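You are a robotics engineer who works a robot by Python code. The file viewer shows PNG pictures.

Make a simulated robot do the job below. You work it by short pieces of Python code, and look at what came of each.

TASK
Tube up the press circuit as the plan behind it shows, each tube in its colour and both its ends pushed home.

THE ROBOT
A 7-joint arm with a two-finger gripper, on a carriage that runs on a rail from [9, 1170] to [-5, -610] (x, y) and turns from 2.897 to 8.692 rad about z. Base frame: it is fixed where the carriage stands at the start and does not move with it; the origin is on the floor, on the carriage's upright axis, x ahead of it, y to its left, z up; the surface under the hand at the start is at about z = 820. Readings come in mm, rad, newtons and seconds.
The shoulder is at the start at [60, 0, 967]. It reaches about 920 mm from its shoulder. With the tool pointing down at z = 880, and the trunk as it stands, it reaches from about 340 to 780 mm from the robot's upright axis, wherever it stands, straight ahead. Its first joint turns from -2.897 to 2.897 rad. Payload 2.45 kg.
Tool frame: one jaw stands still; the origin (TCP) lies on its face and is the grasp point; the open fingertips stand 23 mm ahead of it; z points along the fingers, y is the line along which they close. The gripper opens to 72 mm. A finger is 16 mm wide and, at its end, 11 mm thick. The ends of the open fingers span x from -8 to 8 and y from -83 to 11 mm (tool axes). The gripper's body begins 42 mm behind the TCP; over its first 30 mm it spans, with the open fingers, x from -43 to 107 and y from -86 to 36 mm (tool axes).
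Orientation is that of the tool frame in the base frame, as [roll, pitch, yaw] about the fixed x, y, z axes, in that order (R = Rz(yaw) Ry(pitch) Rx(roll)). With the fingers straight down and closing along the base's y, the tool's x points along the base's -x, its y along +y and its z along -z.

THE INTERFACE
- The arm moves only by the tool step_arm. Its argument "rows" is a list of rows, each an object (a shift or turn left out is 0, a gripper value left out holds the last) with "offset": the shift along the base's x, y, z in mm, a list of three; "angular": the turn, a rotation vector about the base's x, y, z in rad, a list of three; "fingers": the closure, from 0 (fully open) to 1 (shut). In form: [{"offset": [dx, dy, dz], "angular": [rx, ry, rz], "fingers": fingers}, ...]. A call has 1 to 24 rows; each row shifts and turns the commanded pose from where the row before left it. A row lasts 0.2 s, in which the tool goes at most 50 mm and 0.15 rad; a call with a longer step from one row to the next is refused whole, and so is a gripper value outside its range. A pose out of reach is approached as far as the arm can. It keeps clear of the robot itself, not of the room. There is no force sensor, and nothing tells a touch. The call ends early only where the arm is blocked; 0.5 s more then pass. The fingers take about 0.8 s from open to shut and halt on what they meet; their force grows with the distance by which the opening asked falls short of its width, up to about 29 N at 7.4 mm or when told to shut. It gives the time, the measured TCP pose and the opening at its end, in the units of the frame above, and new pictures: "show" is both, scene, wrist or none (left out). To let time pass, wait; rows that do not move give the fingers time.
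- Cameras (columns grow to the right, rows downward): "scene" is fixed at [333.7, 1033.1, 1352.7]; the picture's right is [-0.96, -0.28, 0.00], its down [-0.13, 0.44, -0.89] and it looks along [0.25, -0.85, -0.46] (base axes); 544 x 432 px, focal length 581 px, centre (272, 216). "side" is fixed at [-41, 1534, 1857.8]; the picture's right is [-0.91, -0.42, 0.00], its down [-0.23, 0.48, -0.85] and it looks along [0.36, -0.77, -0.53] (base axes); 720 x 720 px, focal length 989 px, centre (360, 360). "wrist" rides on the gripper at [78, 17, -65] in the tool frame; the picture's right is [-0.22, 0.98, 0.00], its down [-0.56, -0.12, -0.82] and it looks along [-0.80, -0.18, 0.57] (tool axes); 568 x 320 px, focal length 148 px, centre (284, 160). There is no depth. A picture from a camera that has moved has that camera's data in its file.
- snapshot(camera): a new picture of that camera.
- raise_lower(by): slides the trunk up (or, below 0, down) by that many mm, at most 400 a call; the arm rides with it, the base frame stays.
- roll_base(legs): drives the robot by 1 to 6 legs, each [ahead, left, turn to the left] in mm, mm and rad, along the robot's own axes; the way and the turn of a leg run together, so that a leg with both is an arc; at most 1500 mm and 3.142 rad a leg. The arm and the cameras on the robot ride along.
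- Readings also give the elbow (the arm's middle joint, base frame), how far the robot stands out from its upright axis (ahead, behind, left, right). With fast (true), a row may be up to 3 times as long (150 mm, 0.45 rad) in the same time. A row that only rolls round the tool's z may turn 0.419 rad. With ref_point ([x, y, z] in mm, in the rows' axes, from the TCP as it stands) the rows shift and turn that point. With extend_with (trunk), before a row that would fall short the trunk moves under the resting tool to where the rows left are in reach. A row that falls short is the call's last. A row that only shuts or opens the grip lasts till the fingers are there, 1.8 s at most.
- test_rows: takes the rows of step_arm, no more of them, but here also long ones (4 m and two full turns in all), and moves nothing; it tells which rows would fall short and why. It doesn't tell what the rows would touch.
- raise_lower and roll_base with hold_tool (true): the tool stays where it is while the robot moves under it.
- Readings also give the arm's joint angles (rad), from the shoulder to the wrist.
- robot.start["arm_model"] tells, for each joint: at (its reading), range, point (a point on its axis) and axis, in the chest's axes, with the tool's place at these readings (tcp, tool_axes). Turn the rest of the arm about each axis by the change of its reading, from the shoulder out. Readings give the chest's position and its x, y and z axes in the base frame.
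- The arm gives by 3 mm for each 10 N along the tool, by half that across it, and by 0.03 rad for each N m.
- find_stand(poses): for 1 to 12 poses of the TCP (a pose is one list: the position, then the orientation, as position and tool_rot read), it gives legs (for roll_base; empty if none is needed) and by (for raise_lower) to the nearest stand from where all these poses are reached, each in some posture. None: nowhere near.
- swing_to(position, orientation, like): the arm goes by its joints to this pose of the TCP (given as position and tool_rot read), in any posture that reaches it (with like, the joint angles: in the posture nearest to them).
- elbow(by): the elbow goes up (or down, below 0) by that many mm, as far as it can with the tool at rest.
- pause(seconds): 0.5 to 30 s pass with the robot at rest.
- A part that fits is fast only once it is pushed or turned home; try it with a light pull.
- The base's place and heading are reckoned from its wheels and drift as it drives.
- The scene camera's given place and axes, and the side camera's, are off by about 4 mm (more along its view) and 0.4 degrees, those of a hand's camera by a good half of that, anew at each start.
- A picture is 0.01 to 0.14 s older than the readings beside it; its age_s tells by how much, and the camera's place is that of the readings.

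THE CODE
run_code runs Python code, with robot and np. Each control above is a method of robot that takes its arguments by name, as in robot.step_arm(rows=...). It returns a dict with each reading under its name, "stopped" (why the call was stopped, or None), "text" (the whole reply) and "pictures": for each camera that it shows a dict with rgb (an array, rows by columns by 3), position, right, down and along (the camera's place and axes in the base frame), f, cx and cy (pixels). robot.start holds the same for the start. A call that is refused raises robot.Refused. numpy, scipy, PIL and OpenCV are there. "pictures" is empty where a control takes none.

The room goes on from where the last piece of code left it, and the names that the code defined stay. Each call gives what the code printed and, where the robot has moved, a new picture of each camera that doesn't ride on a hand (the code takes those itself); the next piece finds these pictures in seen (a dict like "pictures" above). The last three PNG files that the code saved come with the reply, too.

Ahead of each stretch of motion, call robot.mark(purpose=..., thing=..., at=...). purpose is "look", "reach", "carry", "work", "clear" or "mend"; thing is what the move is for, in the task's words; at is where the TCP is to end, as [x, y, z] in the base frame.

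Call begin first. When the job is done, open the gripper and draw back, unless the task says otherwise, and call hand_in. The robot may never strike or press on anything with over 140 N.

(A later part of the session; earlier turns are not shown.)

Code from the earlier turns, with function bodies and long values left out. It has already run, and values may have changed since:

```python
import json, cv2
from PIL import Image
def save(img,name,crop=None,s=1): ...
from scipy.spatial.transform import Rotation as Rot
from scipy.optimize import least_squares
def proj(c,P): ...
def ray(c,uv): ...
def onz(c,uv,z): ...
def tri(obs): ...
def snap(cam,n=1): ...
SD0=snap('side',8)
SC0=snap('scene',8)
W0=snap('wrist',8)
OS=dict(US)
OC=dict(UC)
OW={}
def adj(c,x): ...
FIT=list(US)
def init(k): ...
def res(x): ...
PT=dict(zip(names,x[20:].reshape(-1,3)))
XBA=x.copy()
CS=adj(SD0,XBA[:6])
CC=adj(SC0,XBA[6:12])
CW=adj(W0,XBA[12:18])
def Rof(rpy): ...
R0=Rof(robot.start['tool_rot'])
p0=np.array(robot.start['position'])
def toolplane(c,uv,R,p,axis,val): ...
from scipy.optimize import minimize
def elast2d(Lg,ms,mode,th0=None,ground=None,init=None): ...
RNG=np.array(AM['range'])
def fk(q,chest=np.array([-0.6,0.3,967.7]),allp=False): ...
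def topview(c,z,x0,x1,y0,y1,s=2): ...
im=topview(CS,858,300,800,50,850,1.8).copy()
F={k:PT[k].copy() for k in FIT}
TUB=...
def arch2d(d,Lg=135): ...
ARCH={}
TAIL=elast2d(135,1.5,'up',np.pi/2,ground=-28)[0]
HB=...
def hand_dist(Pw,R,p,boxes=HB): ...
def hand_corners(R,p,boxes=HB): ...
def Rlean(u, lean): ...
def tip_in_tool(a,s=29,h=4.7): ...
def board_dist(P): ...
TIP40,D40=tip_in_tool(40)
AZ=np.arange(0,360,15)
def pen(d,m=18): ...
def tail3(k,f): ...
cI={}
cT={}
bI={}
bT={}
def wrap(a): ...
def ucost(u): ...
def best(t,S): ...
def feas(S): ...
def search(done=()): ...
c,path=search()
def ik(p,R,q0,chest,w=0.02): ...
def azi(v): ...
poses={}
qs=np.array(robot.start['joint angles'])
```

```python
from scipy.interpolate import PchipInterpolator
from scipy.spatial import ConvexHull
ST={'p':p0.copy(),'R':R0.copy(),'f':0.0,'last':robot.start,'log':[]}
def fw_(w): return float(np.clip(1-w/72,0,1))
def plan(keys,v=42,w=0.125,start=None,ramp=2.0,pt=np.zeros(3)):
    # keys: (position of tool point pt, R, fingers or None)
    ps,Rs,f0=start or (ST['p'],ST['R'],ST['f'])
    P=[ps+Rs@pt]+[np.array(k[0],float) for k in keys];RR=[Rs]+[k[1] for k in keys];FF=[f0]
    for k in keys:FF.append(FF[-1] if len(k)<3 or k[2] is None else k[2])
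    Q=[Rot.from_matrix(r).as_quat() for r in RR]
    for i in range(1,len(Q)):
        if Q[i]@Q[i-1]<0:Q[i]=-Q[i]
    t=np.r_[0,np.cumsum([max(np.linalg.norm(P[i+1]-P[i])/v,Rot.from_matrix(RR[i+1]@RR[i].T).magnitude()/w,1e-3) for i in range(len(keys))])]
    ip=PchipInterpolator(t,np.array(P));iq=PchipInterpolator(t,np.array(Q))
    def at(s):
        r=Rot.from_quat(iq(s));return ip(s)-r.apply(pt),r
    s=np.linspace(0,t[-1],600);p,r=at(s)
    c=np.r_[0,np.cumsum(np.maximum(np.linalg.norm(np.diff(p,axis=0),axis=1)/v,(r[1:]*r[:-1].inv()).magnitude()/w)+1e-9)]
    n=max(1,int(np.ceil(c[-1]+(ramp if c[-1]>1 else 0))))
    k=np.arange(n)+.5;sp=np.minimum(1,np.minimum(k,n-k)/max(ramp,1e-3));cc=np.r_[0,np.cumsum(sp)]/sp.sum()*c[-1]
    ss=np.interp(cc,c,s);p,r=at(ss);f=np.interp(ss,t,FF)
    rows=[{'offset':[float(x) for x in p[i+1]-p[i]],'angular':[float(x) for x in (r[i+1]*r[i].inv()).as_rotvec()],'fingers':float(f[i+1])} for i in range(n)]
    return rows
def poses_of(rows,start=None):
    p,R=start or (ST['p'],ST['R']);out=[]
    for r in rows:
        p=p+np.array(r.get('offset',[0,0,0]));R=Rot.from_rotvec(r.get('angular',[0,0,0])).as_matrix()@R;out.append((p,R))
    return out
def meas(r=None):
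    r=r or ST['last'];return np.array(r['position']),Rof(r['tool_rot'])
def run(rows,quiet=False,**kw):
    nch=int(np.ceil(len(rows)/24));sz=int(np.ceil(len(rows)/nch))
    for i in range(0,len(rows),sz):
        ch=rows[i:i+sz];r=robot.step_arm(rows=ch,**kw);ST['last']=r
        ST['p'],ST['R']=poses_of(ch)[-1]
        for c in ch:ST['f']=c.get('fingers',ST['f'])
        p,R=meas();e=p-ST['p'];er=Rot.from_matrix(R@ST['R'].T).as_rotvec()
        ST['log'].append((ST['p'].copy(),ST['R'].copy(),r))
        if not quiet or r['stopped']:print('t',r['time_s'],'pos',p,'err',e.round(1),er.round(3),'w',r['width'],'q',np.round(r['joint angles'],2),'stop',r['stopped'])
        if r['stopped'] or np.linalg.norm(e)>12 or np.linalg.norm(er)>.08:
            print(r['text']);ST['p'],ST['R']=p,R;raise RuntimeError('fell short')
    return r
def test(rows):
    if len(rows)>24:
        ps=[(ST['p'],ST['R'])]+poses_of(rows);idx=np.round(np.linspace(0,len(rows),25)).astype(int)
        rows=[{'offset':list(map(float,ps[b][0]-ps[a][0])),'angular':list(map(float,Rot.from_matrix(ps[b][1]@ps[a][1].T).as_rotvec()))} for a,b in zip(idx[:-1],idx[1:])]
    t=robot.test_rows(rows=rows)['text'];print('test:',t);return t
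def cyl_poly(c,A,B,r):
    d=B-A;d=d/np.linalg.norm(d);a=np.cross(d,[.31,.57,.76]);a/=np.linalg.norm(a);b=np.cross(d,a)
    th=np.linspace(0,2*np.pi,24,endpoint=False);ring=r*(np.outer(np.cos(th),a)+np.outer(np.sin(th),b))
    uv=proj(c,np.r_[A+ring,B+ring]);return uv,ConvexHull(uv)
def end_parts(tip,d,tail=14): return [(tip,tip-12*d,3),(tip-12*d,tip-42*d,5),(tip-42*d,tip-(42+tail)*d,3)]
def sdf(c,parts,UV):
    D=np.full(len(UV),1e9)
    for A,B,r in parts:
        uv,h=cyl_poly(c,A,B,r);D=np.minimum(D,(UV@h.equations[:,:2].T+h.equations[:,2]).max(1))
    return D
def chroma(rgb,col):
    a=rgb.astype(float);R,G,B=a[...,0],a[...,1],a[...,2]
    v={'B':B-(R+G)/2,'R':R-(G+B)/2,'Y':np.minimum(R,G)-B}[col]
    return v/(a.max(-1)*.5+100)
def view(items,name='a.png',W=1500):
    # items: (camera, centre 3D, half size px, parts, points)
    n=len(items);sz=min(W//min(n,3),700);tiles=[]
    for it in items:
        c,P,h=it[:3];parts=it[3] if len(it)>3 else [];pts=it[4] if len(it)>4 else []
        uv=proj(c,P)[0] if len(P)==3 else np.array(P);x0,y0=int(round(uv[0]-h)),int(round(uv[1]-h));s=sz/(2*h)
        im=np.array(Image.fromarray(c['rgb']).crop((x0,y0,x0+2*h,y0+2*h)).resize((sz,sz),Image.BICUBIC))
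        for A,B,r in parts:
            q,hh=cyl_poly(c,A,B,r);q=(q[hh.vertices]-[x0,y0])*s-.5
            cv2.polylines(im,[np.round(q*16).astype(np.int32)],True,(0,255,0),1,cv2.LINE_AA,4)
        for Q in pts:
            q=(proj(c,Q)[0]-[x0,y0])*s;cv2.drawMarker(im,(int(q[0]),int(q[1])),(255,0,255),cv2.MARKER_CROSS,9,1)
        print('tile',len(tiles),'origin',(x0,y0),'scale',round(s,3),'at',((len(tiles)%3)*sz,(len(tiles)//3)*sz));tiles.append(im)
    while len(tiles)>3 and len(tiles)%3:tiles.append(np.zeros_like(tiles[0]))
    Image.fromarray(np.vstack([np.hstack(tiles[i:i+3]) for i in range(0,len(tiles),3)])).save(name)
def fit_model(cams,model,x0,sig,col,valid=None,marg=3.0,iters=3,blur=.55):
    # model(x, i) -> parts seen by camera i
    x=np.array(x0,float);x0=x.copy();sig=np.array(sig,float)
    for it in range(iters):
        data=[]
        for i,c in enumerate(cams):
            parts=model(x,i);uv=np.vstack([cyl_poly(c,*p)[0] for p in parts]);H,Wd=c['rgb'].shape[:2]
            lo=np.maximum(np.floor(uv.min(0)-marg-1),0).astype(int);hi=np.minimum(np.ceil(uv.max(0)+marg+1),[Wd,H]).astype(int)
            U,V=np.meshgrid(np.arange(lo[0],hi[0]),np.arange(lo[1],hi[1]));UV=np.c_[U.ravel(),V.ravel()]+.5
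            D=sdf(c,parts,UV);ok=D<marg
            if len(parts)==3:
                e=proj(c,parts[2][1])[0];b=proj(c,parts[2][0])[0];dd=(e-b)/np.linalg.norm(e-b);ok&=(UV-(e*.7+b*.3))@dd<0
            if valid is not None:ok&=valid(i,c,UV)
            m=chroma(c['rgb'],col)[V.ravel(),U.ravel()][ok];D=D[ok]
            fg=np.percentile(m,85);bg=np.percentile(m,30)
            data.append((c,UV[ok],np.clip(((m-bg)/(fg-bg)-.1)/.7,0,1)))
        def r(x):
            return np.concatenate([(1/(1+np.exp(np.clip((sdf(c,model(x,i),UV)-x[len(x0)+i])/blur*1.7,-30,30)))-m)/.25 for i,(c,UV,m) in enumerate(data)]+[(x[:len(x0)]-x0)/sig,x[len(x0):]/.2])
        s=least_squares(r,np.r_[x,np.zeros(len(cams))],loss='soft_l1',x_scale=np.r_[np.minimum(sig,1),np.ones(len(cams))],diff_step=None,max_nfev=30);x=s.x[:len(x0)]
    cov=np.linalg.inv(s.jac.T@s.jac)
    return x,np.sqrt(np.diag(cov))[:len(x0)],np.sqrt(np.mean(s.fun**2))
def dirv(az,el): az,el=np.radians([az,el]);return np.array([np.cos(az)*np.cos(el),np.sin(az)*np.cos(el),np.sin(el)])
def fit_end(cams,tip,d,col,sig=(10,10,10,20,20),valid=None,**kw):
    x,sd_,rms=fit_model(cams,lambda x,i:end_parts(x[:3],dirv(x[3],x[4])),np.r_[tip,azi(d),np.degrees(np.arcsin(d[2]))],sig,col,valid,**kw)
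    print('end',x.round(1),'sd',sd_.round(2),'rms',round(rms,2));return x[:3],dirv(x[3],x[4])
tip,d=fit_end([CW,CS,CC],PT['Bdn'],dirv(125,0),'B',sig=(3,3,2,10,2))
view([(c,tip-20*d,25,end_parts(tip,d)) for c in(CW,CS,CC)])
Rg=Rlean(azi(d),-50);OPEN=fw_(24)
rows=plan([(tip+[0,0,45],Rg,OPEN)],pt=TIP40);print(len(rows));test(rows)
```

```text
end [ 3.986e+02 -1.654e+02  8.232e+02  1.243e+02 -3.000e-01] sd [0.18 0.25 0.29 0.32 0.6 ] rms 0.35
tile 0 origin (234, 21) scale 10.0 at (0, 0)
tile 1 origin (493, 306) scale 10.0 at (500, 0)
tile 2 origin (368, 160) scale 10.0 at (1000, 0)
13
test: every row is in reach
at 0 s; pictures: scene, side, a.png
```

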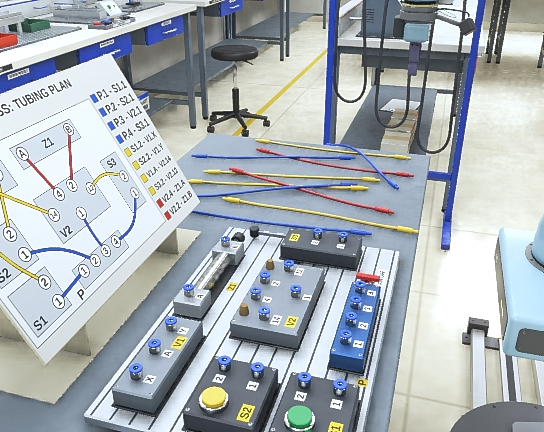

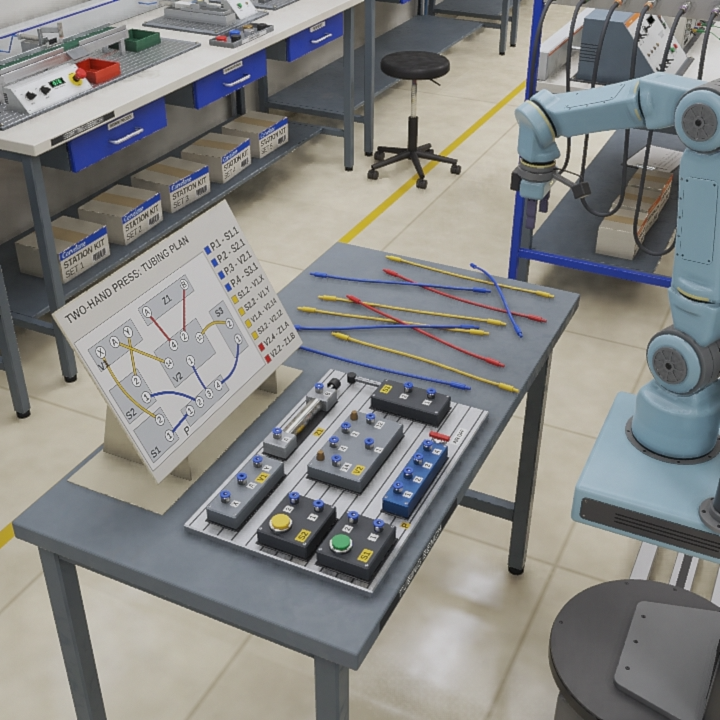

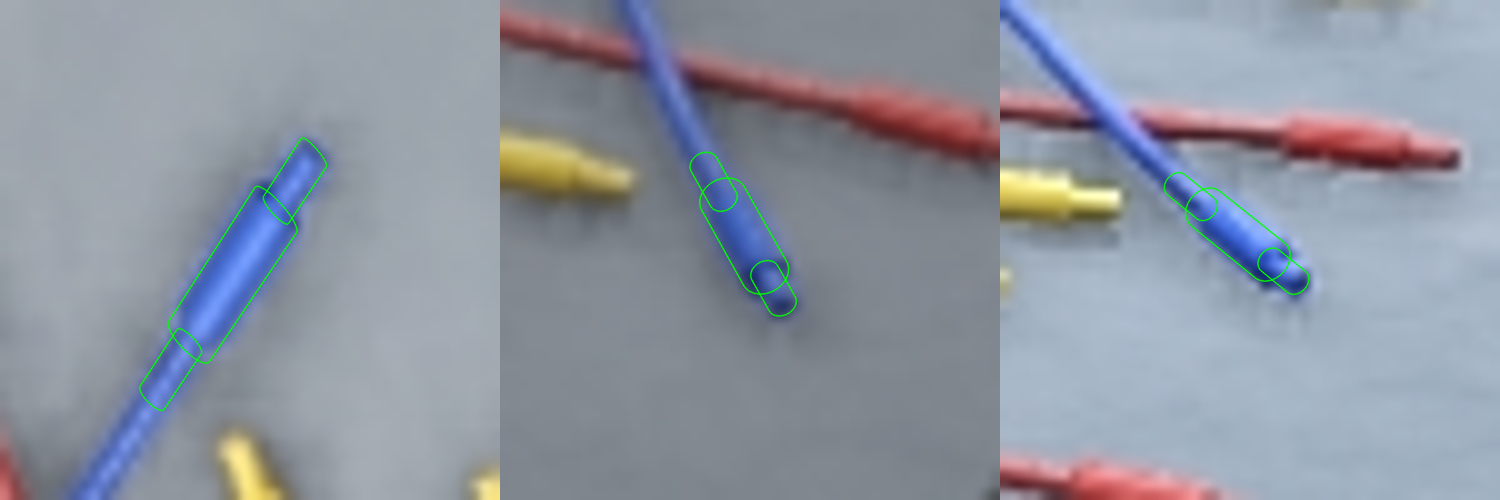

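```python
np.set_printoptions(suppress=True,linewidth=160)
PRE=TIP40+[0,-4,0]
rows=plan([(tip+[0,0,30],Rg,OPEN)],pt=PRE)
robot.mark(purpose='reach',thing='blue tube for P.1 - S1.1',at=list(map(float,tip-Rg@PRE)))
r=run(rows)
print(r['text'])
W1=snap('wrist',4);p,R=meas()
print(R.T@(W1['position']-p),[(R.T@W1[a]).round(4) for a in('right','down','along')])
print(ST['R'].T@(W1['position']-ST['p']),[(ST['R'].T@W1[a]).round(4) for a in('right','down','along')])
pf,Rf=fk(r['joint angles'],np.array(r['chest position']));print(pf-ST['p'],Rot.from_matrix(Rf@ST['R'].T).as_rotvec())
save(W1['rgb'],'w.png',s=2)
view([(W1,tip-20*d,45,end_parts(tip,d))])
```

```text
t 3.4 pos [ 428.9 -194.4  869.6] err [-0.5  0.2  0.2] [-0.001  0.     0.003] w 24.1 q [ 0.56  0.8  -0.07  1.7  -0.26  1.81 -0.39] stop None
time_s: 3.4
position: [428.9, -194.4, 869.6]
tool_rot: [-3.14, -0.872, 2.172]
width: 24.1
joint angles: [0.56, 0.801, -0.066, 1.695, -0.258, 1.812, -0.389]
elbow: [330.0, -169.3, 1225.7]
joints allow a turn about the tool's z of: [4.887, -3.491]
trunk travel left (down, up): [-450.0, 140.0]
robot x, y, heading: [-1.2, -0.1, 0.004]
stands out: [566.0, 228.0, 1381.0, 821.0]
chest position: [-0.5, 0.3, 967.7]
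chest axes: [[1.0, 0.0, -0.0001], [0.0, 1.0, 0.0], [0.0001, 0.0, 1.0]]
[ 77.6898117   16.7266931  -65.81185984] [array([-0.2186,  0.9758, -0.0028]), array([-0.5579, -0.1273, -0.82  ]), array([-0.8006, -0.1776,  0.5722])]
[ 78.21127642  16.56525074 -65.51026388] [array([-0.2172,  0.9761,  0.0002]), array([-0.5575, -0.1238, -0.8208]), array([-0.8013, -0.1784,  0.5711])]
[-0.84288482  0.93693865  1.35853451] [ 0.00115049 -0.00185773  0.00183095]
tile 0 origin (236, 82) scale 7.778 at (0, 0)
at 3 s; pictures: scene, side, w.png, a.png
```

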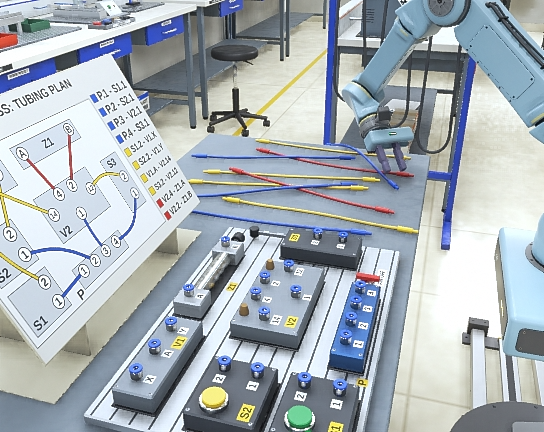

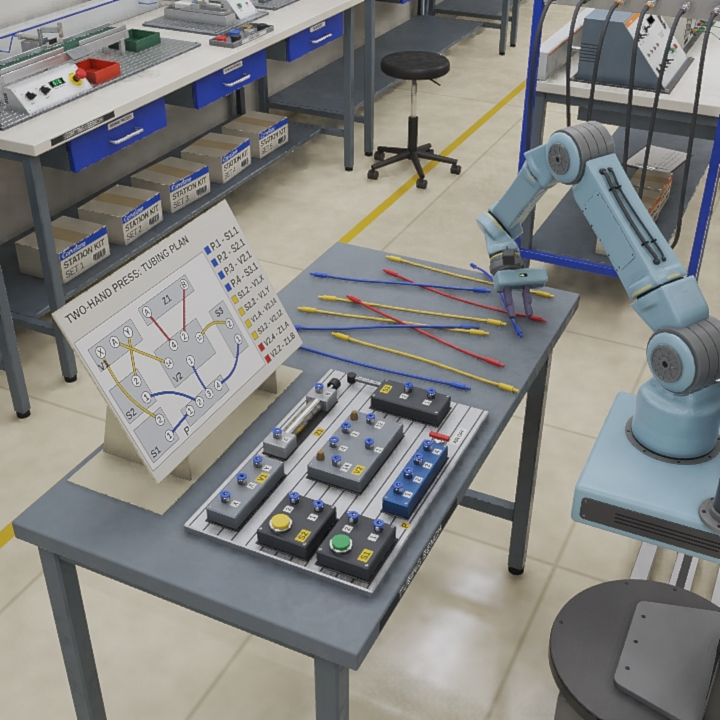

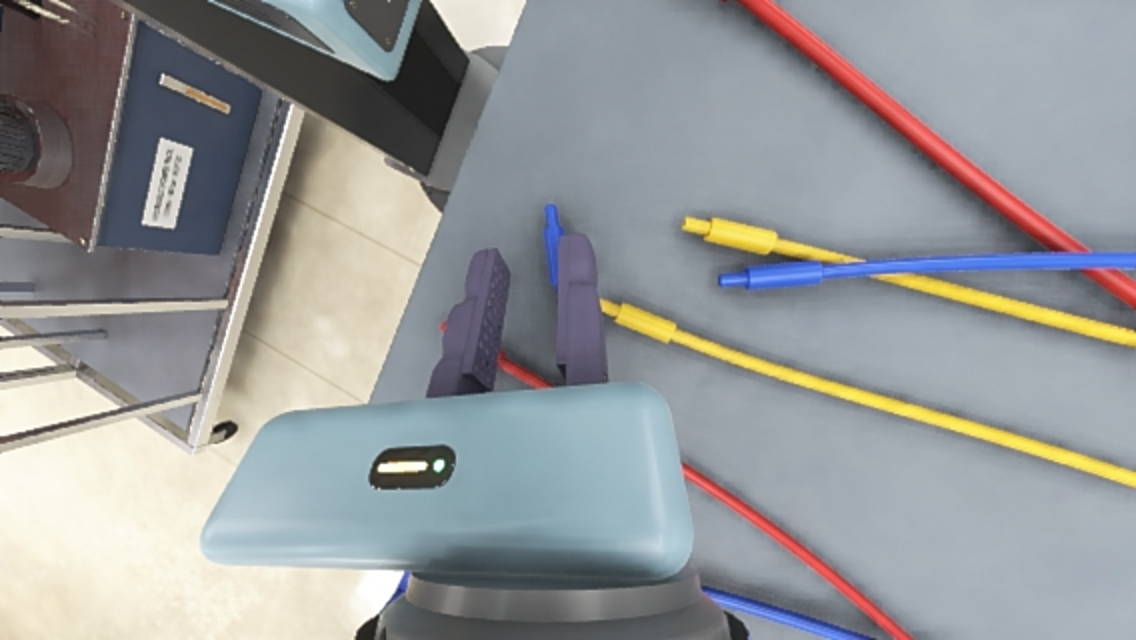

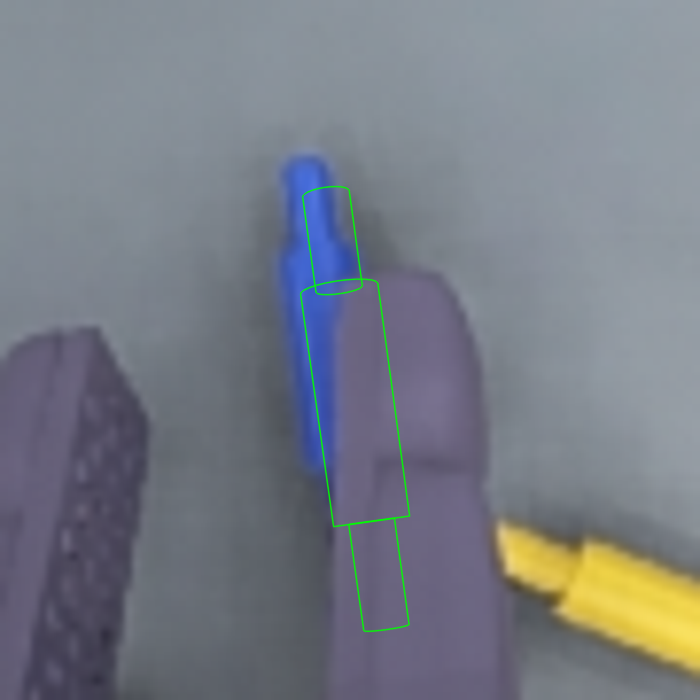

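```python
SD1=snap('side',6);SC1=snap('scene',6)
def gam(im,g=.6): return (255*(im/255.)**g).astype(np.uint8)
save(gam(W1['rgb']),'a.png',(205,95,315,205),11)
save(gam(W0['rgb']),'b.png',(150,105,310,205),9)
def CSn(p): return adj(p,XBA[:6])
def CCn(p): return adj(p,XBA[6:12])
p,R=meas()
def fing_pts(w): return np.array([[x,y,23] for x in(-8,8) for y in(0,-w)])
view([(CSn(SD1),p,25,[],fing_pts(24.1)@R.T+p),(CCn(SC1),p,25,[],fing_pts(24.1)@R.T+p)],'c.png')
Wq=proj(W1,fing_pts(24.1)@R.T+p);print((Wq-[205,95])*11)
print((proj(W0,fing_pts(72)@R0.T+p0)-[150,105])*9)
```

```text
tile 0 origin (488, 282) scale 14.0 at (0, 0)
tile 1 origin (362, 137) scale 14.0 at (700, 0)
[[897.63968558 410.53137611]
 [594.44094959 460.2505853 ]
 [849.0384281  242.33158037]
 [513.5577179  303.96745865]]
[[1234.91941305  244.54646989]
 [ 543.62501906  356.28898264]
 [1196.30468081  107.42285295]
 [ 437.19351113  245.02662208]]
at 3 s; pictures: a.png, b.png, c.png
```

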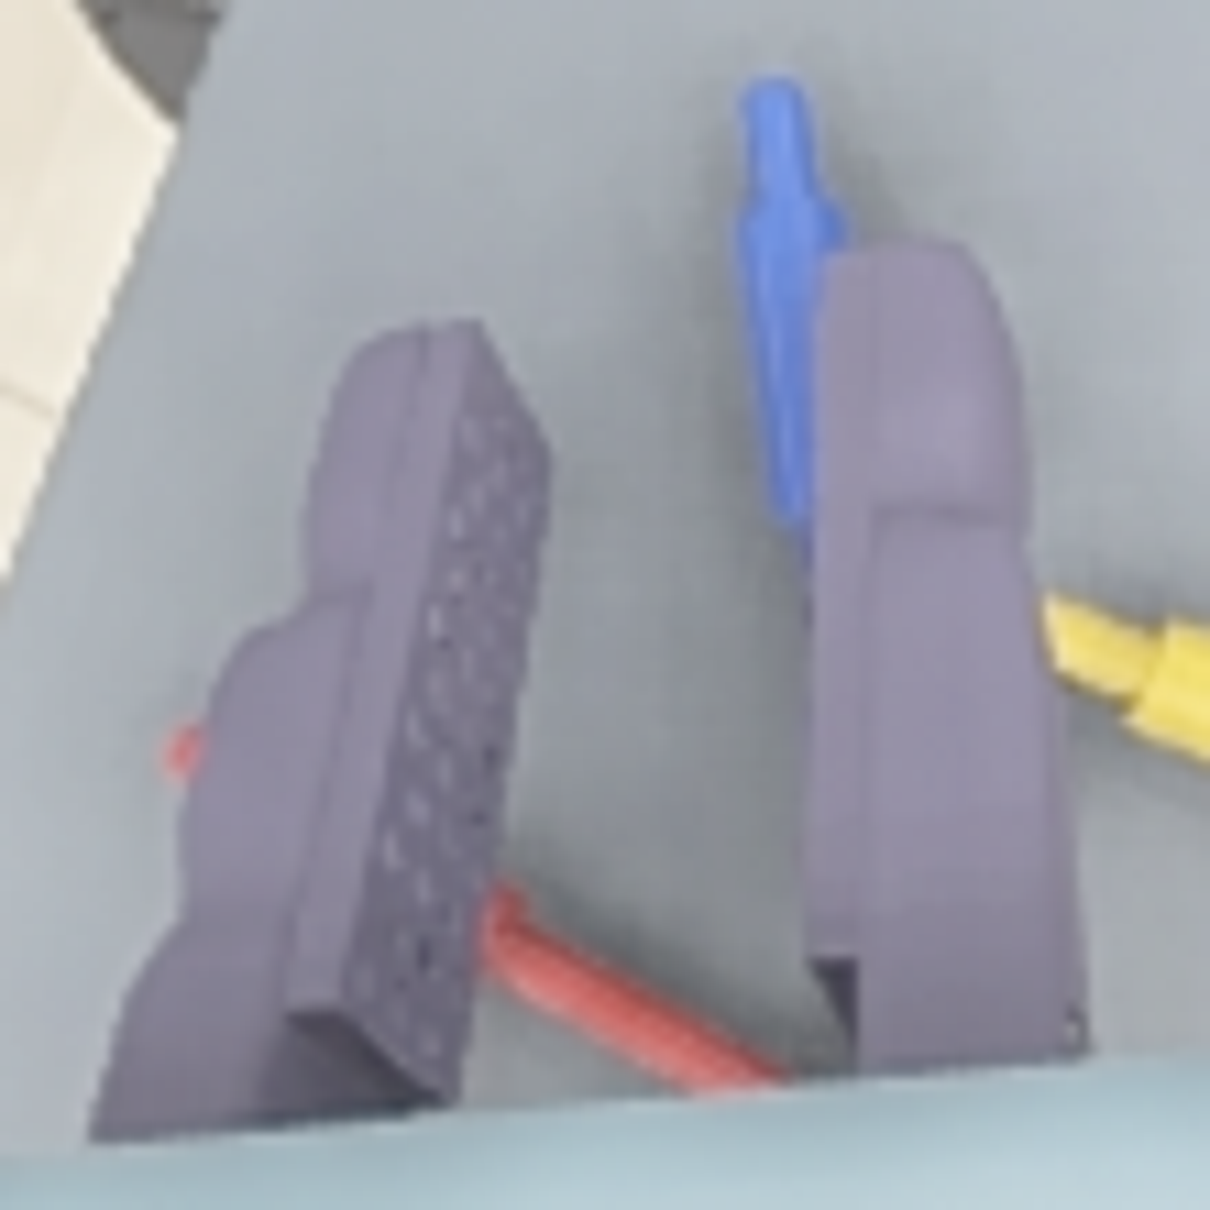

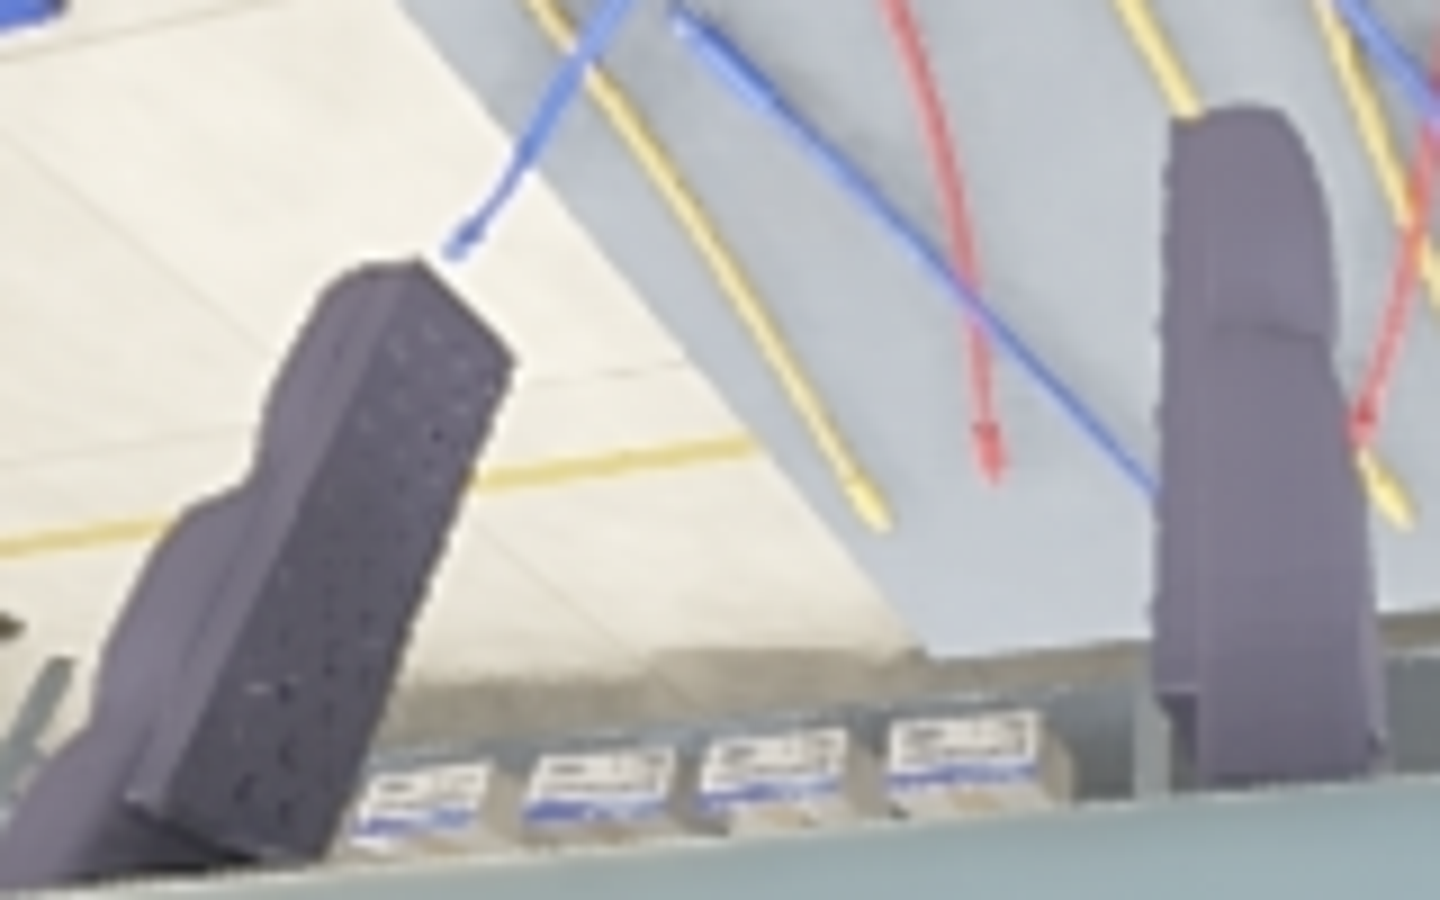

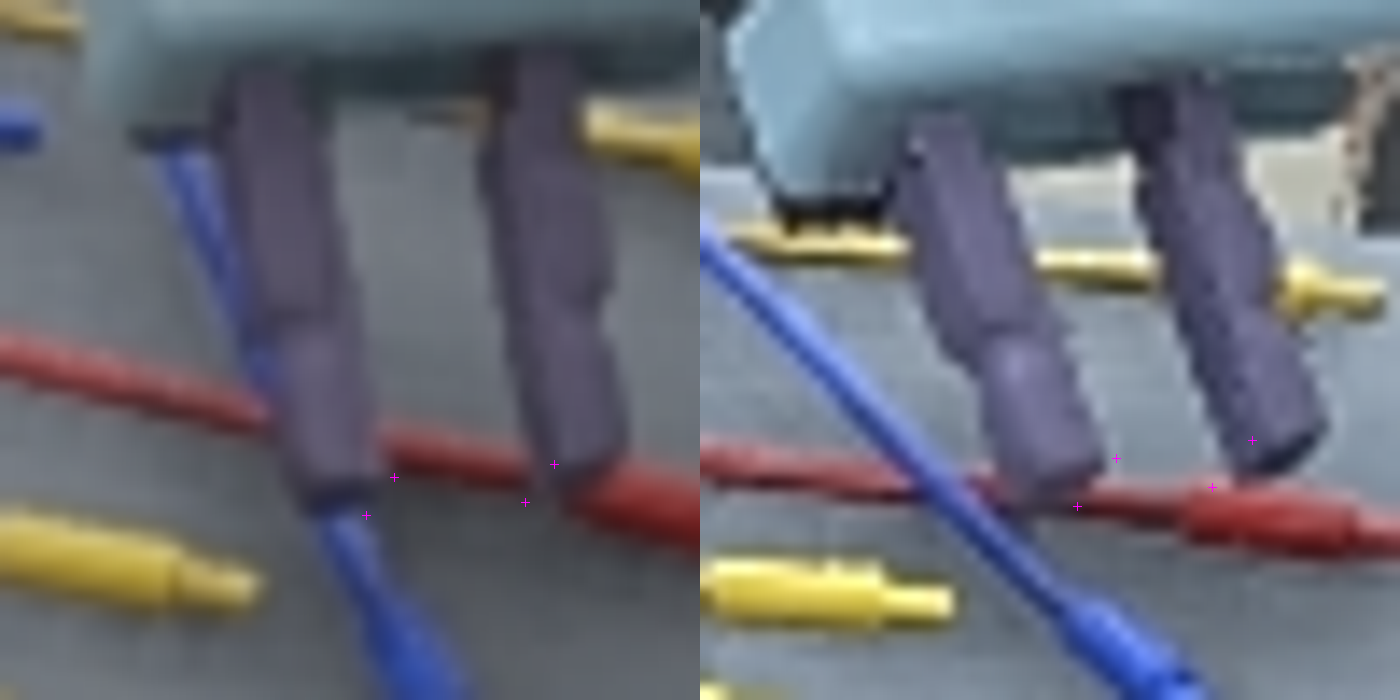

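```python
CAMT=dict(position=np.array([78.,16.6,-65.6]),right=np.array([-.2175,.9760,0.]),down=np.array([-.5585,-.1245,-.8201]),along=np.array([-.8005,-.1783,.5722]),f=148.,cx=284.,cy=160.)
Mn=np.c_[CAMT['right'],CAMT['down'],CAMT['along']];Mn=Rot.from_matrix(Mn).as_matrix();CAMT.update(right=Mn[:,0],down=Mn[:,1],along=Mn[:,2])
def pose_from_pic(W):
    R=Rot.from_matrix(np.c_[W['right'],W['down'],W['along']]).as_matrix()@Mn.T
    return W['position']-R@CAMT['position'],R
def wcam(p,R,xm,rgb=None):
    c=adj(CAMT,xm);c['position']=p+R@c['position']
    for a in('right','down','along'):c[a]=R@c[a]
    c['rgb']=rgb;return c
def avgpose(L):
    return np.mean([l[0] for l in L],0),Rot.from_matrix([l[1] for l in L]).mean().as_matrix()
POSE={'w0':avgpose([pose_from_pic(W0),(p0,R0)]),'w1':avgpose([pose_from_pic(W1),meas(),(ST['p'],ST['R'])])}
OBS=[]  # (camera, pose key, point name or tool point, uv, sigma)
for k in FIT+['Tf','Tn']:
    for cam,O,pk in(('side',OS,None),('scene',OC,None),('wrist',OW,'w0')):
        if k in O:OBS.append((cam,pk,k,O[k],.25 if k in FIT else 1.))
def single(c,tip,d,col,valid=None):
    x,sd_,rms=fit_model([c],lambda x,i:end_parts(x[:3],dirv(x[3],0)),np.r_[tip,azi(d)],(8,8,.1,10),col,valid)
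    return x[:3],dirv(x[3],0),rms
items=[]
ends={'Y1n':170,'Y2n':190,'Y3n':190,'Y4n':175,'R1n':175,'R2n':165,'Bdn':124,'B2n':190,'B3n':205,'B4n':180}
for k,a in ends.items():
    for cam,c,O,pk in(('side',CS,OS,None),('scene',CC,OC,None),('wrist',CW,OW,'w0')):
        if k not in O:continue
        t_,d_,rms=single(c,onz(c,O[k],823.5),dirv(a,0),k[0]);OBS.append((cam,pk,k,proj(c,t_-20*d_)[0],.3))
        if cam=='wrist':ends[k]=azi(d_)
        print(k,cam,(t_-20*d_).round(1),round(azi(d_),1),round(rms,2),end=' | ')
    print()
def notfinger(i,c,UV):
    a=c['rgb'][UV[:,1].astype(int),UV[:,0].astype(int)].astype(float)
    m=(a[:,0]>a[:,1]+2)&(a[:,2]>a[:,1]+6)
    return ~m
for k,uv in{'Y3n':(683/2,222/2),'B3n':(719/2,281/2),'Bdn':(275.3,102.3)}.items():
    t_,d_,rms=single(W1,onz(W1,uv,823.5),dirv(ends[k],0),k[0],notfinger);print(k,(t_-20*d_).round(1),azi(d_),rms)
    OBS.append(('wrist','w1',k,proj(W1,t_-20*d_)[0],.3));items.append((W1,t_-20*d_,32,end_parts(t_,d_)))
view(items)
for pk,w_,org,s_,pts in(('w1',24.1,(205,95),11,[(480,320),(553,458),(820,258)]),('w0',72,(150,105),9,[(417,260),(516,362),(1172,118)])):
    for T,q in zip([(7.2,-w_,22.6),(-7.2,-w_,22.6),(7.2,0,22.6)],pts):OBS.append(('wrist',pk,np.array(T),np.array(q)/s_+org,.4))
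def bundle(verbose=True):
    global XC,PB,PZ
    nm=sorted({o[2] for o in OBS if isinstance(o[2],str)});pks=sorted(POSE)
    x0=np.r_[XC,872,819,np.zeros(6*len(pks)),np.concatenate([PB[k] for k in nm])];n0=20+6*len(pks)
    def errs(x):
        P=dict(zip(nm,x[n0:].reshape(-1,3)));PO={}
        for i,k in enumerate(pks):
            e=x[20+6*i:26+6*i];PO[k]=(POSE[k][0]+e[:3],Rot.from_rotvec(e[3:]).as_matrix()@POSE[k][1])
        C={('side',None):adj(SD0,x[:6]),('scene',None):adj(SC0,x[6:12])}
        for k in pks:C['wrist',k]=wcam(*PO[k],x[12:18])
        E=[]
        for cam,pk,pt,uv,sg in OBS:
            X=P[pt] if isinstance(pt,str) else PO[pk][1]@pt+PO[pk][0]
            E.append(proj(C[cam,pk if cam=='wrist' else None],X)[0]-uv)
        return P,np.array(E)
    SG=np.array([o[4] for o in OBS])[:,None]
    def res(x):
        P,E=errs(x);r=list((E/SG).ravel())+list(x[:18]/np.repeat([4,.007,4,.007,2.5,.004],3))+list(x[20:n0]/np.tile(np.repeat([.4,.0015],3),len(pks)))
        for k in nm:
            r.append((P[k][2]-x[18])/.3 if k in FIT else (P[k][2]-x[19])/1 if k[0]=='T' else (P[k][2]-x[19]-5)/.6)
        r.append((x[19]-820)/4);return np.array(r)
    s=least_squares(res,x0,loss='soft_l1',f_scale=1.5,x_scale='jac',max_nfev=25);x=s.x;P,E=errs(x);XC=x[:18].copy();PB.update(P);PZ=x[18:20]
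    sd_=np.sqrt(np.diag(np.linalg.inv(s.jac.T@s.jac)))
    print('cams',x[:18].round(4),'z',x[18:20].round(1),'sd',sd_[12:20].round(4),'rms',np.sqrt(np.mean(s.fun**2)).round(2))
    if verbose:
        for o,e in zip(OBS,E):
            if np.abs(e).max()>2*o[4]:print('  ',o[:3],e.round(2))
XC=np.r_[XBA[:12],np.zeros(6)];PB={k:v.copy() for k,v in PT.items()}
bundle()
for k in list(ends)+['P1','S11','V1X','S31']:print(k,PB[k].round(1),end='; ')
```

```text
Y1n side [ 405.6 -357.6  823.5] 177.6 0.38 | Y1n scene [ 405.6 -356.7  823.5] 177.6 0.39 | Y1n wrist [ 406.2 -357.   823.5] 177.9 0.35 | 
Y2n side [ 461.3 -195.9  823.5] 184.8 0.38 | Y2n scene [ 460.9 -195.3  823.5] 185.7 0.44 | Y2n wrist [ 462.5 -196.3  823.5] 185.1 0.36 | 
Y3n side [ 480.7 -141.8  823.5] 193.2 0.37 | Y3n scene [ 479.5 -140.6  823.5] 193.8 0.4 | Y3n wrist [ 481.4 -142.5  823.5] 191.1 0.41 | 
Y4n side [361.8  26.2 823.5] 173.6 0.35 | Y4n scene [360.8  27.4 823.5] 174.3 0.32 | 
R1n side [ 390.  -248.3  823.5] 176.5 0.4 | R1n scene [ 390.1 -247.6  823.5] 177.4 0.36 | R1n wrist [ 390.7 -248.7  823.5] 177.0 0.35 | 
R2n side [413.8 -46.7 823.5] 168.6 0.33 | R2n scene [413.2 -45.5 823.5] 168.2 0.36 | R2n wrist [414.4 -47.9 823.5] 168.6 0.35 | 
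Bdn side [ 409.9 -182.1  823.5] 123.7 0.27 | Bdn scene [ 409.2 -180.2  823.5] 122.9 0.27 | Bdn wrist [ 409.8 -181.9  823.5] 124.6 0.38 | 
B2n side [ 536.9 -316.5  823.5] 193.7 0.45 | B2n scene [ 536.7 -316.2  823.5] 192.0 0.38 | B2n wrist [ 537.5 -314.7  823.5] 197.0 0.36 | 
B3n side [ 504.9 -158.4  823.5] 202.9 0.59 | B3n scene [ 503.6 -162.4  823.5] 198.4 0.7 | B3n wrist [ 504.7 -153.4  823.5] 206.9 0.44 | 
B4n side [445.5  59.3 823.5] 181.6 0.36 | B4n scene [444.7  60.9 823.5] 183.1 0.79 | B4n wrist [446.5  57.9 823.5] 181.1 0.37 | 
Y3n [ 475.3 -141.   823.4] 190.61416911612588 0.5267274904691424
B3n [ 499.9 -150.9  823.5] 210.8449445376114 0.5077364922833678
Bdn [ 405.7 -179.7  823.5] 124.69547666635519 0.8309507247949185
tile 0 origin (332, 85) scale 7.812 at (0, 0)
tile 1 origin (352, 106) scale 7.812 at (500, 0)
tile 2 origin (246, 91) scale 7.812 at (1000, 0)
cams [ 0.9619 -2.5611  1.4966  0.0014  0.0074  0.0094  1.2551  0.7761 -4.0595 -0.0062 -0.0011 -0.0026  0.1019  2.973  -1.6014 -0.0012  0.0031  0.0018] z [872.5 818.7] sd [0.5163 0.4528 0.4221 0.0019 0.0028 0.0023 0.9321 1.0058] rms 0.69
   ('side', None, 'P1') [ 0.04 -0.8 ]
   ('wrist', 'w1', array([ -7.2, -24.1,  22.6])) [0.93 0.03]
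   ('wrist', 'w0', array([ 7.2,  0. , 22.6])) [-0.99  0.52]
Y1n [ 404.5 -353.4  823.7]; Y2n [ 460.3 -192.8  823.7]; Y3n [ 478.8 -139.4  823.3]; Y4n [360.4  29.  823.8]; R1n [ 389.1 -245.2  823.6]; R2n [412.9 -44.6 823.4]; Bdn [ 408.4 -178.4  823.7]; B2n [ 535.3 -311.3  824. ]; B3n [ 502.  -150.2  826.4]; B4n [444.7  60.9 823.2]; P1 [411.8 431.7 872.5]; S11 [402.8 523.8 872.4]; V1X [641.6 565.5 872.5]; S31 [462.5 169.1 872.4];
at 3 s; pictures: a.png
```

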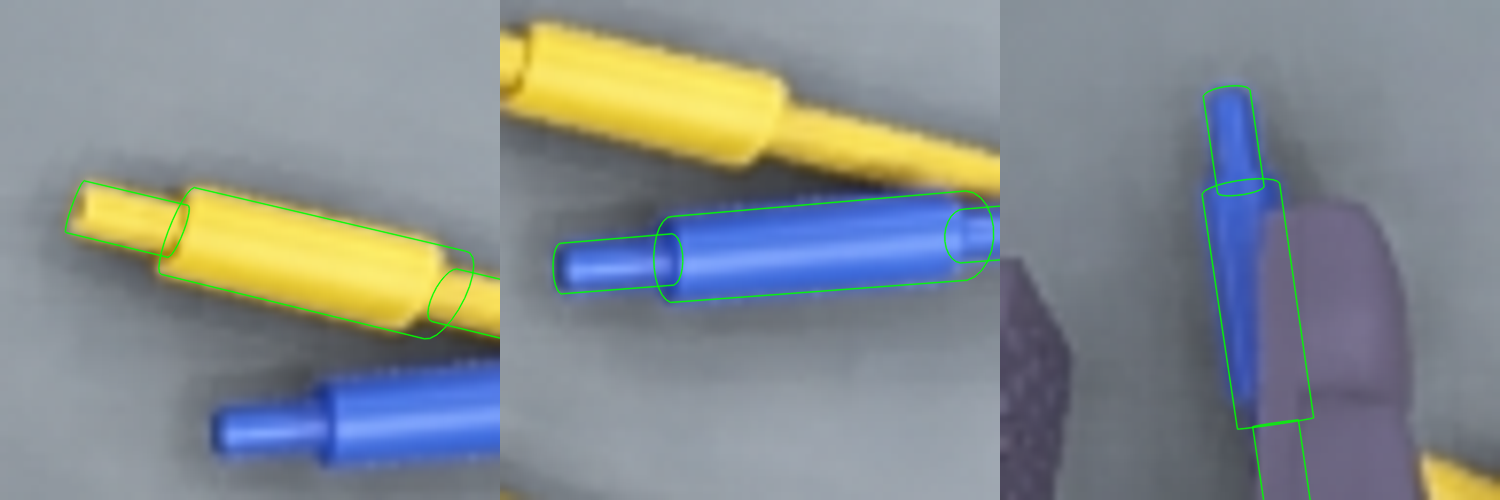

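```python
def WC(W,pk=None): return wcam(*(POSE[pk] if pk else pose_from_pic(W)),XC[12:18],W['rgb'])
c1=WC(W1,'w1')
for k,uv,z in(('Y3n',(683/2,222/2),823.7),('B3n',(719/2,281/2),824.5)):
    t_=onz(c1,uv,z)
    def mdl(x,i):
        t=np.r_[x[:2],z];d=dirv(x[2],0);return [(t,t-x[3]*d,x[5]),(t-x[3]*d,t-x[4]*d,x[6]),(t-x[4]*d,t-(x[4]+20)*d,x[7])]
    x,s_,rms=fit_model([c1],mdl,np.r_[t_[:2],191 if k[0]=='Y' else 210,12,39,3,5,3],(5,5,10,3,3,1,1,1),k[0]);print(k,x.round(2),rms)
    items=[(c1,t_-22*dirv(x[2],0),32,mdl(x,0))] if k[0]=='Y' else items+[(c1,t_-22*dirv(x[2],0),32,mdl(x,0))]
view(items)
save(W1['rgb'],'b.png',(335,98,425,152),16)
```

```text
Y3n [ 459.48 -143.15  190.48   11.01   37.53    2.73    4.88    2.61] 0.23531691919262324
B3n [ 485.99 -159.61  210.69   11.26   38.4     2.87    5.05    2.63] 0.26480037175603444
tile 0 origin (334, 85) scale 10.938 at (0, 0)
tile 1 origin (354, 106) scale 10.938 at (700, 0)
at 3 s; pictures: a.png, b.png
```

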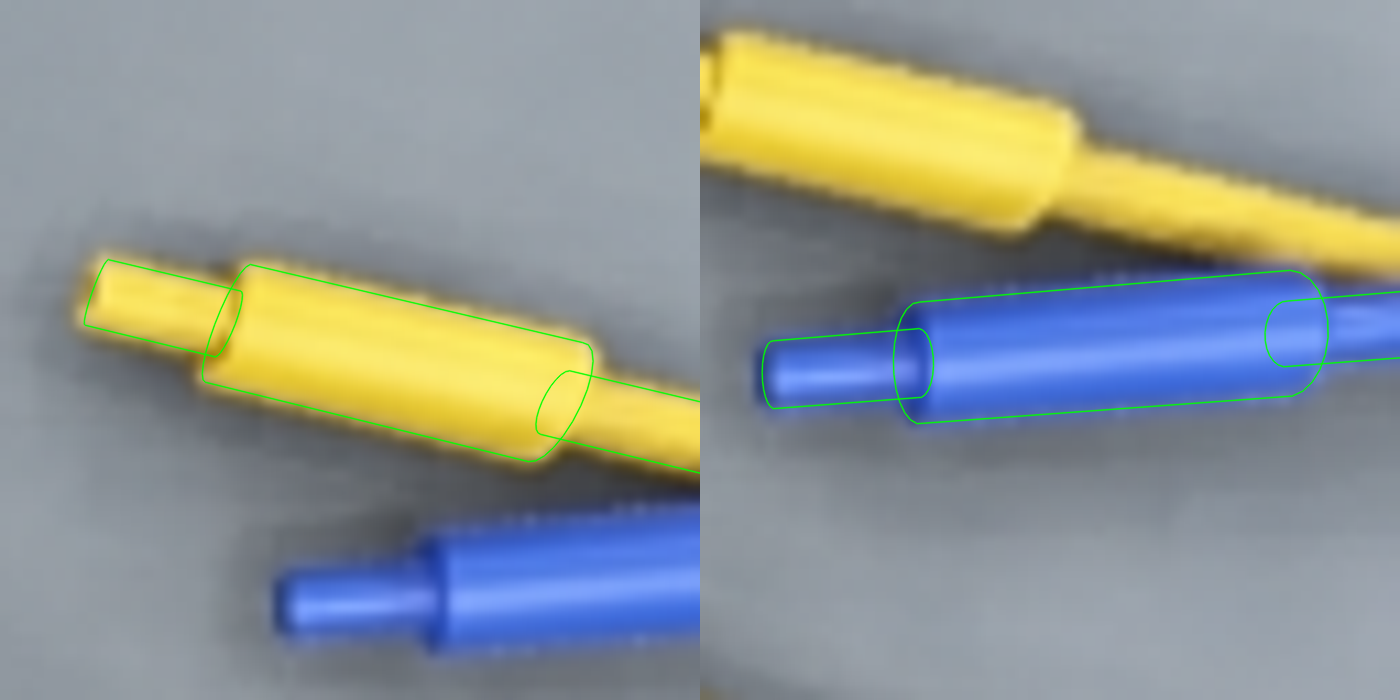

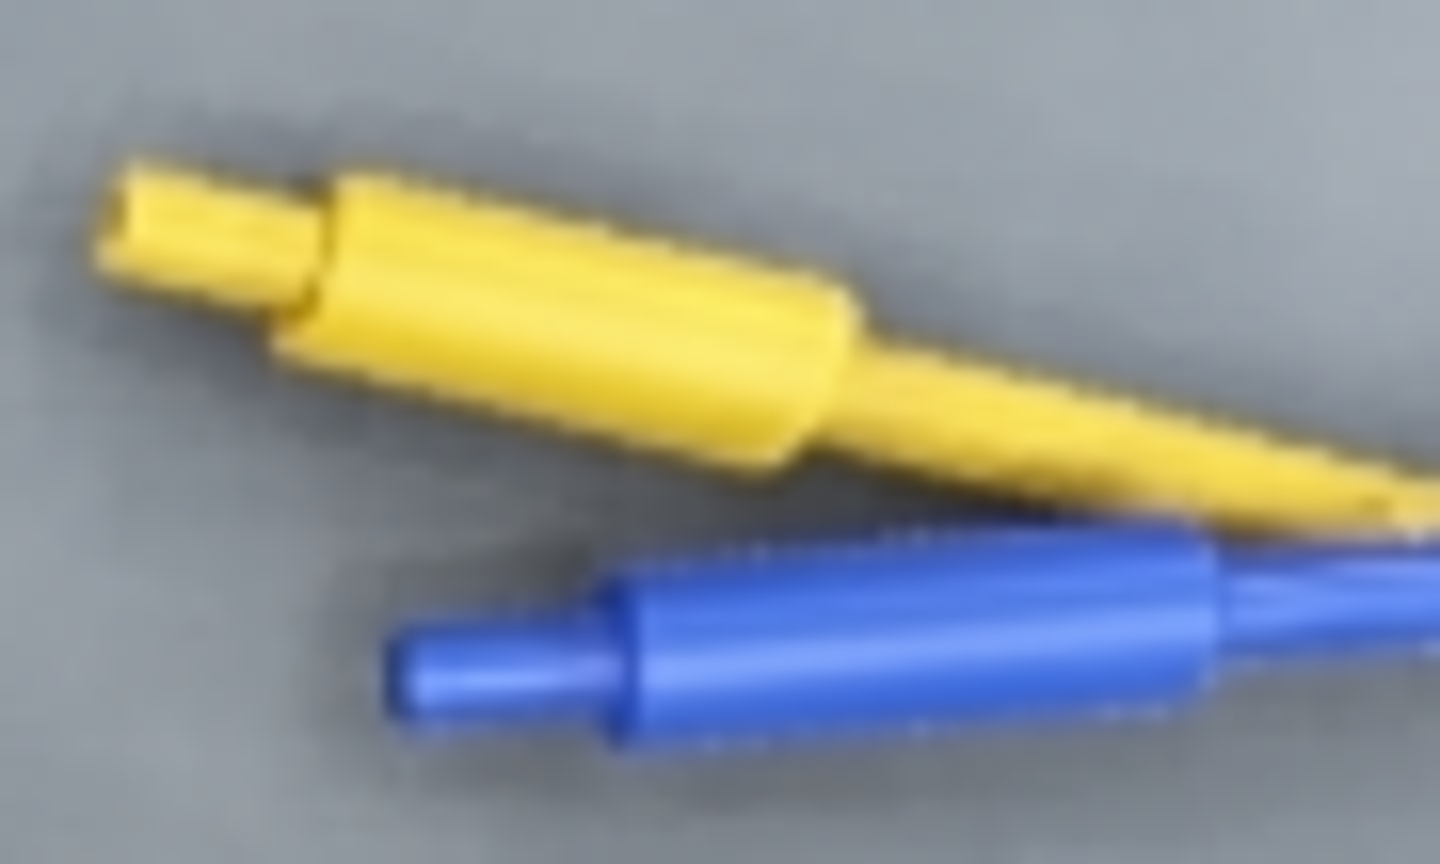

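```python
def end_parts(tip,d,tail=16): return [(tip,tip-11.5*d,2.85),(tip-11.5*d,tip-38*d,5),(tip-38*d,tip-(38+tail)*d,2.7)]
OBS=[o for o in OBS if not(isinstance(o[2],str) and o[2] in ends)]
def SDc(p): return adj(p,XC[:6])
def SCc(p): return adj(p,XC[6:12])
ends.update(Y3n=190.5,B3n=210.7)
for k,a in ends.items():
    for cam,c,pk in(('side',SDc(SD0),None),('scene',SCc(SC0),None),('wrist',WC(W0,'w0'),'w0'),('wrist',WC(W1,'w1'),'w1')):
        if (pk=='w1' and k not in('Y3n','B3n','Bdn')) or (pk=='w0' and k=='Y4n') or (k in('B3n','B4n') and cam=='scene') or (k=='B3n' and cam=='side'):continue
        t_,d_,rms=single(c,PB[k]*[1,1,0]+[0,0,823.7]+20*dirv(a,0),dirv(a,0),k[0],notfinger if(k=='Bdn' and pk=='w1') else None)
        OBS.append((cam,pk,k,proj(c,t_-20*d_)[0],.3))
        print(k,cam,(t_-20*d_)[:2].round(1),round(azi(d_),1),round(rms,2),end=' | ')
    print()
bundle()
for k in list(ends)+['P1','S11','V1X','S31']:print(k,PB[k].round(1),end='; ')
c1=WC(W1,'w1');tip=PB['Bdn']+20*dirv(124.3,0);d=dirv(124.3,0)
view([(c1,tip-20*d,32,end_parts(tip,d)),(SDc(SD1),tip-20*d,22,end_parts(tip,d)),(SCc(SC1),tip-20*d,22,end_parts(tip,d))])
```

```text
Y1n side [ 405.2 -353.8] 177.9 0.31 | Y1n scene [ 405.5 -353.8] 177.2 0.34 | Y1n wrist [ 405.1 -353. ] 178.0 0.28 | 
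Y2n side [ 461.1 -192.5] 185.0 0.3 | Y2n scene [ 460.7 -192.5] 184.4 0.37 | Y2n wrist [ 461.6 -192.6] 185.0 0.3 | 
Y3n side [ 480.  -138.4] 193.4 0.33 | Y3n scene [ 479.3 -137.9] 193.7 0.36 | Y3n wrist [ 480.6 -138.9] 190.8 0.36 | Y3n wrist [ 478.8 -139.6] 190.5 0.25 | 
Y4n side [361.7  28.2] 174.1 0.27 | Y4n scene [360.9  29.3] 174.3 0.29 | 
R1n side [ 390.  -245.1] 177.1 0.3 | R1n scene [ 390.3 -245.1] 177.2 0.3 | R1n wrist [ 389.7 -244.9] 177.1 0.25 | 
R2n side [413.7 -44.3] 169.0 0.25 | R2n scene [413.4 -43.5] 168.5 0.26 | R2n wrist [413.8 -44.6] 168.5 0.24 | 
Bdn side [ 409.1 -179.4] 123.8 0.25 | Bdn scene [ 408.9 -178.2] 123.4 0.26 | Bdn wrist [ 408.8 -178.7] 124.4 0.26 | Bdn wrist [ 408.2 -178.6] 124.6 0.79 | 
B2n side [ 536.  -311.9] 193.9 0.35 | B2n scene [ 535.6 -313.2] 192.3 0.31 | B2n wrist [ 536.2 -310.5] 197.1 0.31 | 
B3n wrist [ 504.4 -149.3] 206.7 0.4 | B3n wrist [ 503.6 -149.2] 210.8 0.31 | 
B4n side [445.7  61.8] 182.0 0.27 | B4n wrist [446.1  61.1] 180.9 0.25 | 
cams [ 0.6205 -2.0267  1.9535  0.0017  0.0069  0.009   0.8675  1.1672 -3.7114 -0.006  -0.0017 -0.0029  0.1161  2.9737 -1.67   -0.0014  0.0034  0.0017] z [872.5 818.6] sd [0.5227 0.4559 0.4278 0.0019 0.0028 0.0023 0.9365 1.0181] rms 0.59
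   ('side', None, 'P1') [ 0.04 -0.79]
   ('wrist', 'w1', array([ -7.2, -24.1,  22.6])) [0.92 0.03]
   ('wrist', 'w0', array([ 7.2,  0. , 22.6])) [-1.01  0.52]
Y1n [ 404.7 -353.2  823.7]; Y2n [ 460.7 -192.6  823.7]; Y3n [ 479.4 -139.3  823.3]; Y4n [360.9  28.9 823.7]; R1n [ 389.4 -245.1  823.6]; R2n [413.3 -44.6 823.4]; Bdn [ 408.4 -178.6  823.7]; B2n [ 535.1 -310.8  824.1]; B3n [ 503.9 -149.1  823.7]; B4n [445.6  61.2 823.4]; P1 [411.5 431.9 872.6]; S11 [402.6 524.1 872.5]; V1X [641.6 565.6 872.5]; S31 [462.3 169.  872.4]; tile 0 origin (246, 92) scale 7.812 at (0, 0)
tile 1 origin (496, 309) scale 11.364 at (500, 0)
tile 2 origin (371, 163) scale 11.364 at (1000, 0)
at 3 s; pictures: a.png
```

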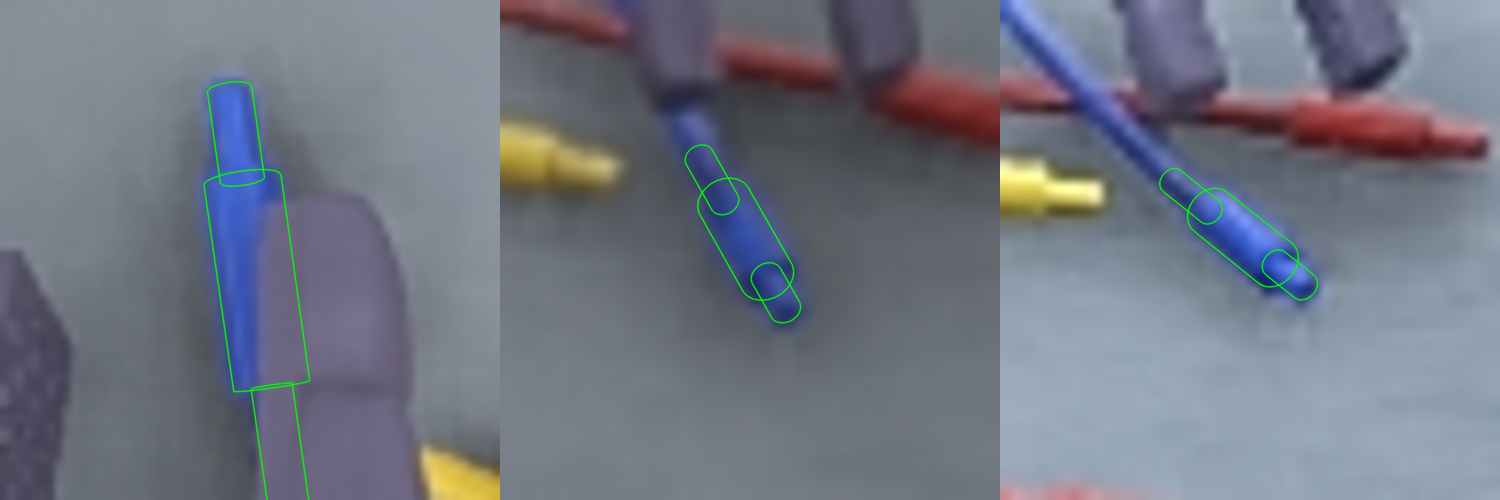

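```python
TIP40,D40=tip_in_tool(40,28,5.0)
Rg=Rlean(124.3,-50)
rows=plan([(tip+Rg@[0,3,0]+[0,0,12],Rg),(tip+Rg@[0,2,0],Rg)],pt=TIP40,v=14,ramp=1)
r=run(rows)
W2=snap('wrist',3);print(pose_from_pic(W2)[0]-ST['p'])
r=run([{'offset':list(map(float,Rg@[0,-1,0])),'fingers':fw_(14)},{'fingers':1.0}])
W3=snap('wrist',4);SD3=snap('side',4);SC3=snap('scene',4);print(pose_from_pic(W3)[0]-ST['p'])
p,R=ST['p'],ST['R'];t_=p+R@TIP40;d_=R@D40
view([(WC(W2),t_-20*d_,32,end_parts(tip,d)),(WC(W3),t_-20*d_,32,end_parts(t_,d_)),(SCc(SC3),t_-20*d_,22,end_parts(t_,d_))])
```

```text
t 4.5 pos [ 424.  -191.3  840.9] err [-1.7  0.3  1.3] [ 0.003 -0.    -0.001] w 24.1 q [ 0.55  0.85 -0.07  1.71 -0.21  1.73 -0.38] stop None
[-0.25161935  2.08226921  2.07228395]
t 5.7 pos [ 424.5 -191.5  841.4] err [-0.4  0.6  1.8] [-0.001  0.003  0.001] w 9.1 q [ 0.56  0.85 -0.08  1.72 -0.21  1.73 -0.37] stop None
[0.23304877 1.6939912  0.01516217]
tile 0 origin (242, 94) scale 7.812 at (0, 0)
tile 1 origin (242, 93) scale 7.812 at (500, 0)
tile 2 origin (371, 163) scale 11.364 at (1000, 0)
at 6 s; pictures: scene, side, a.png
```

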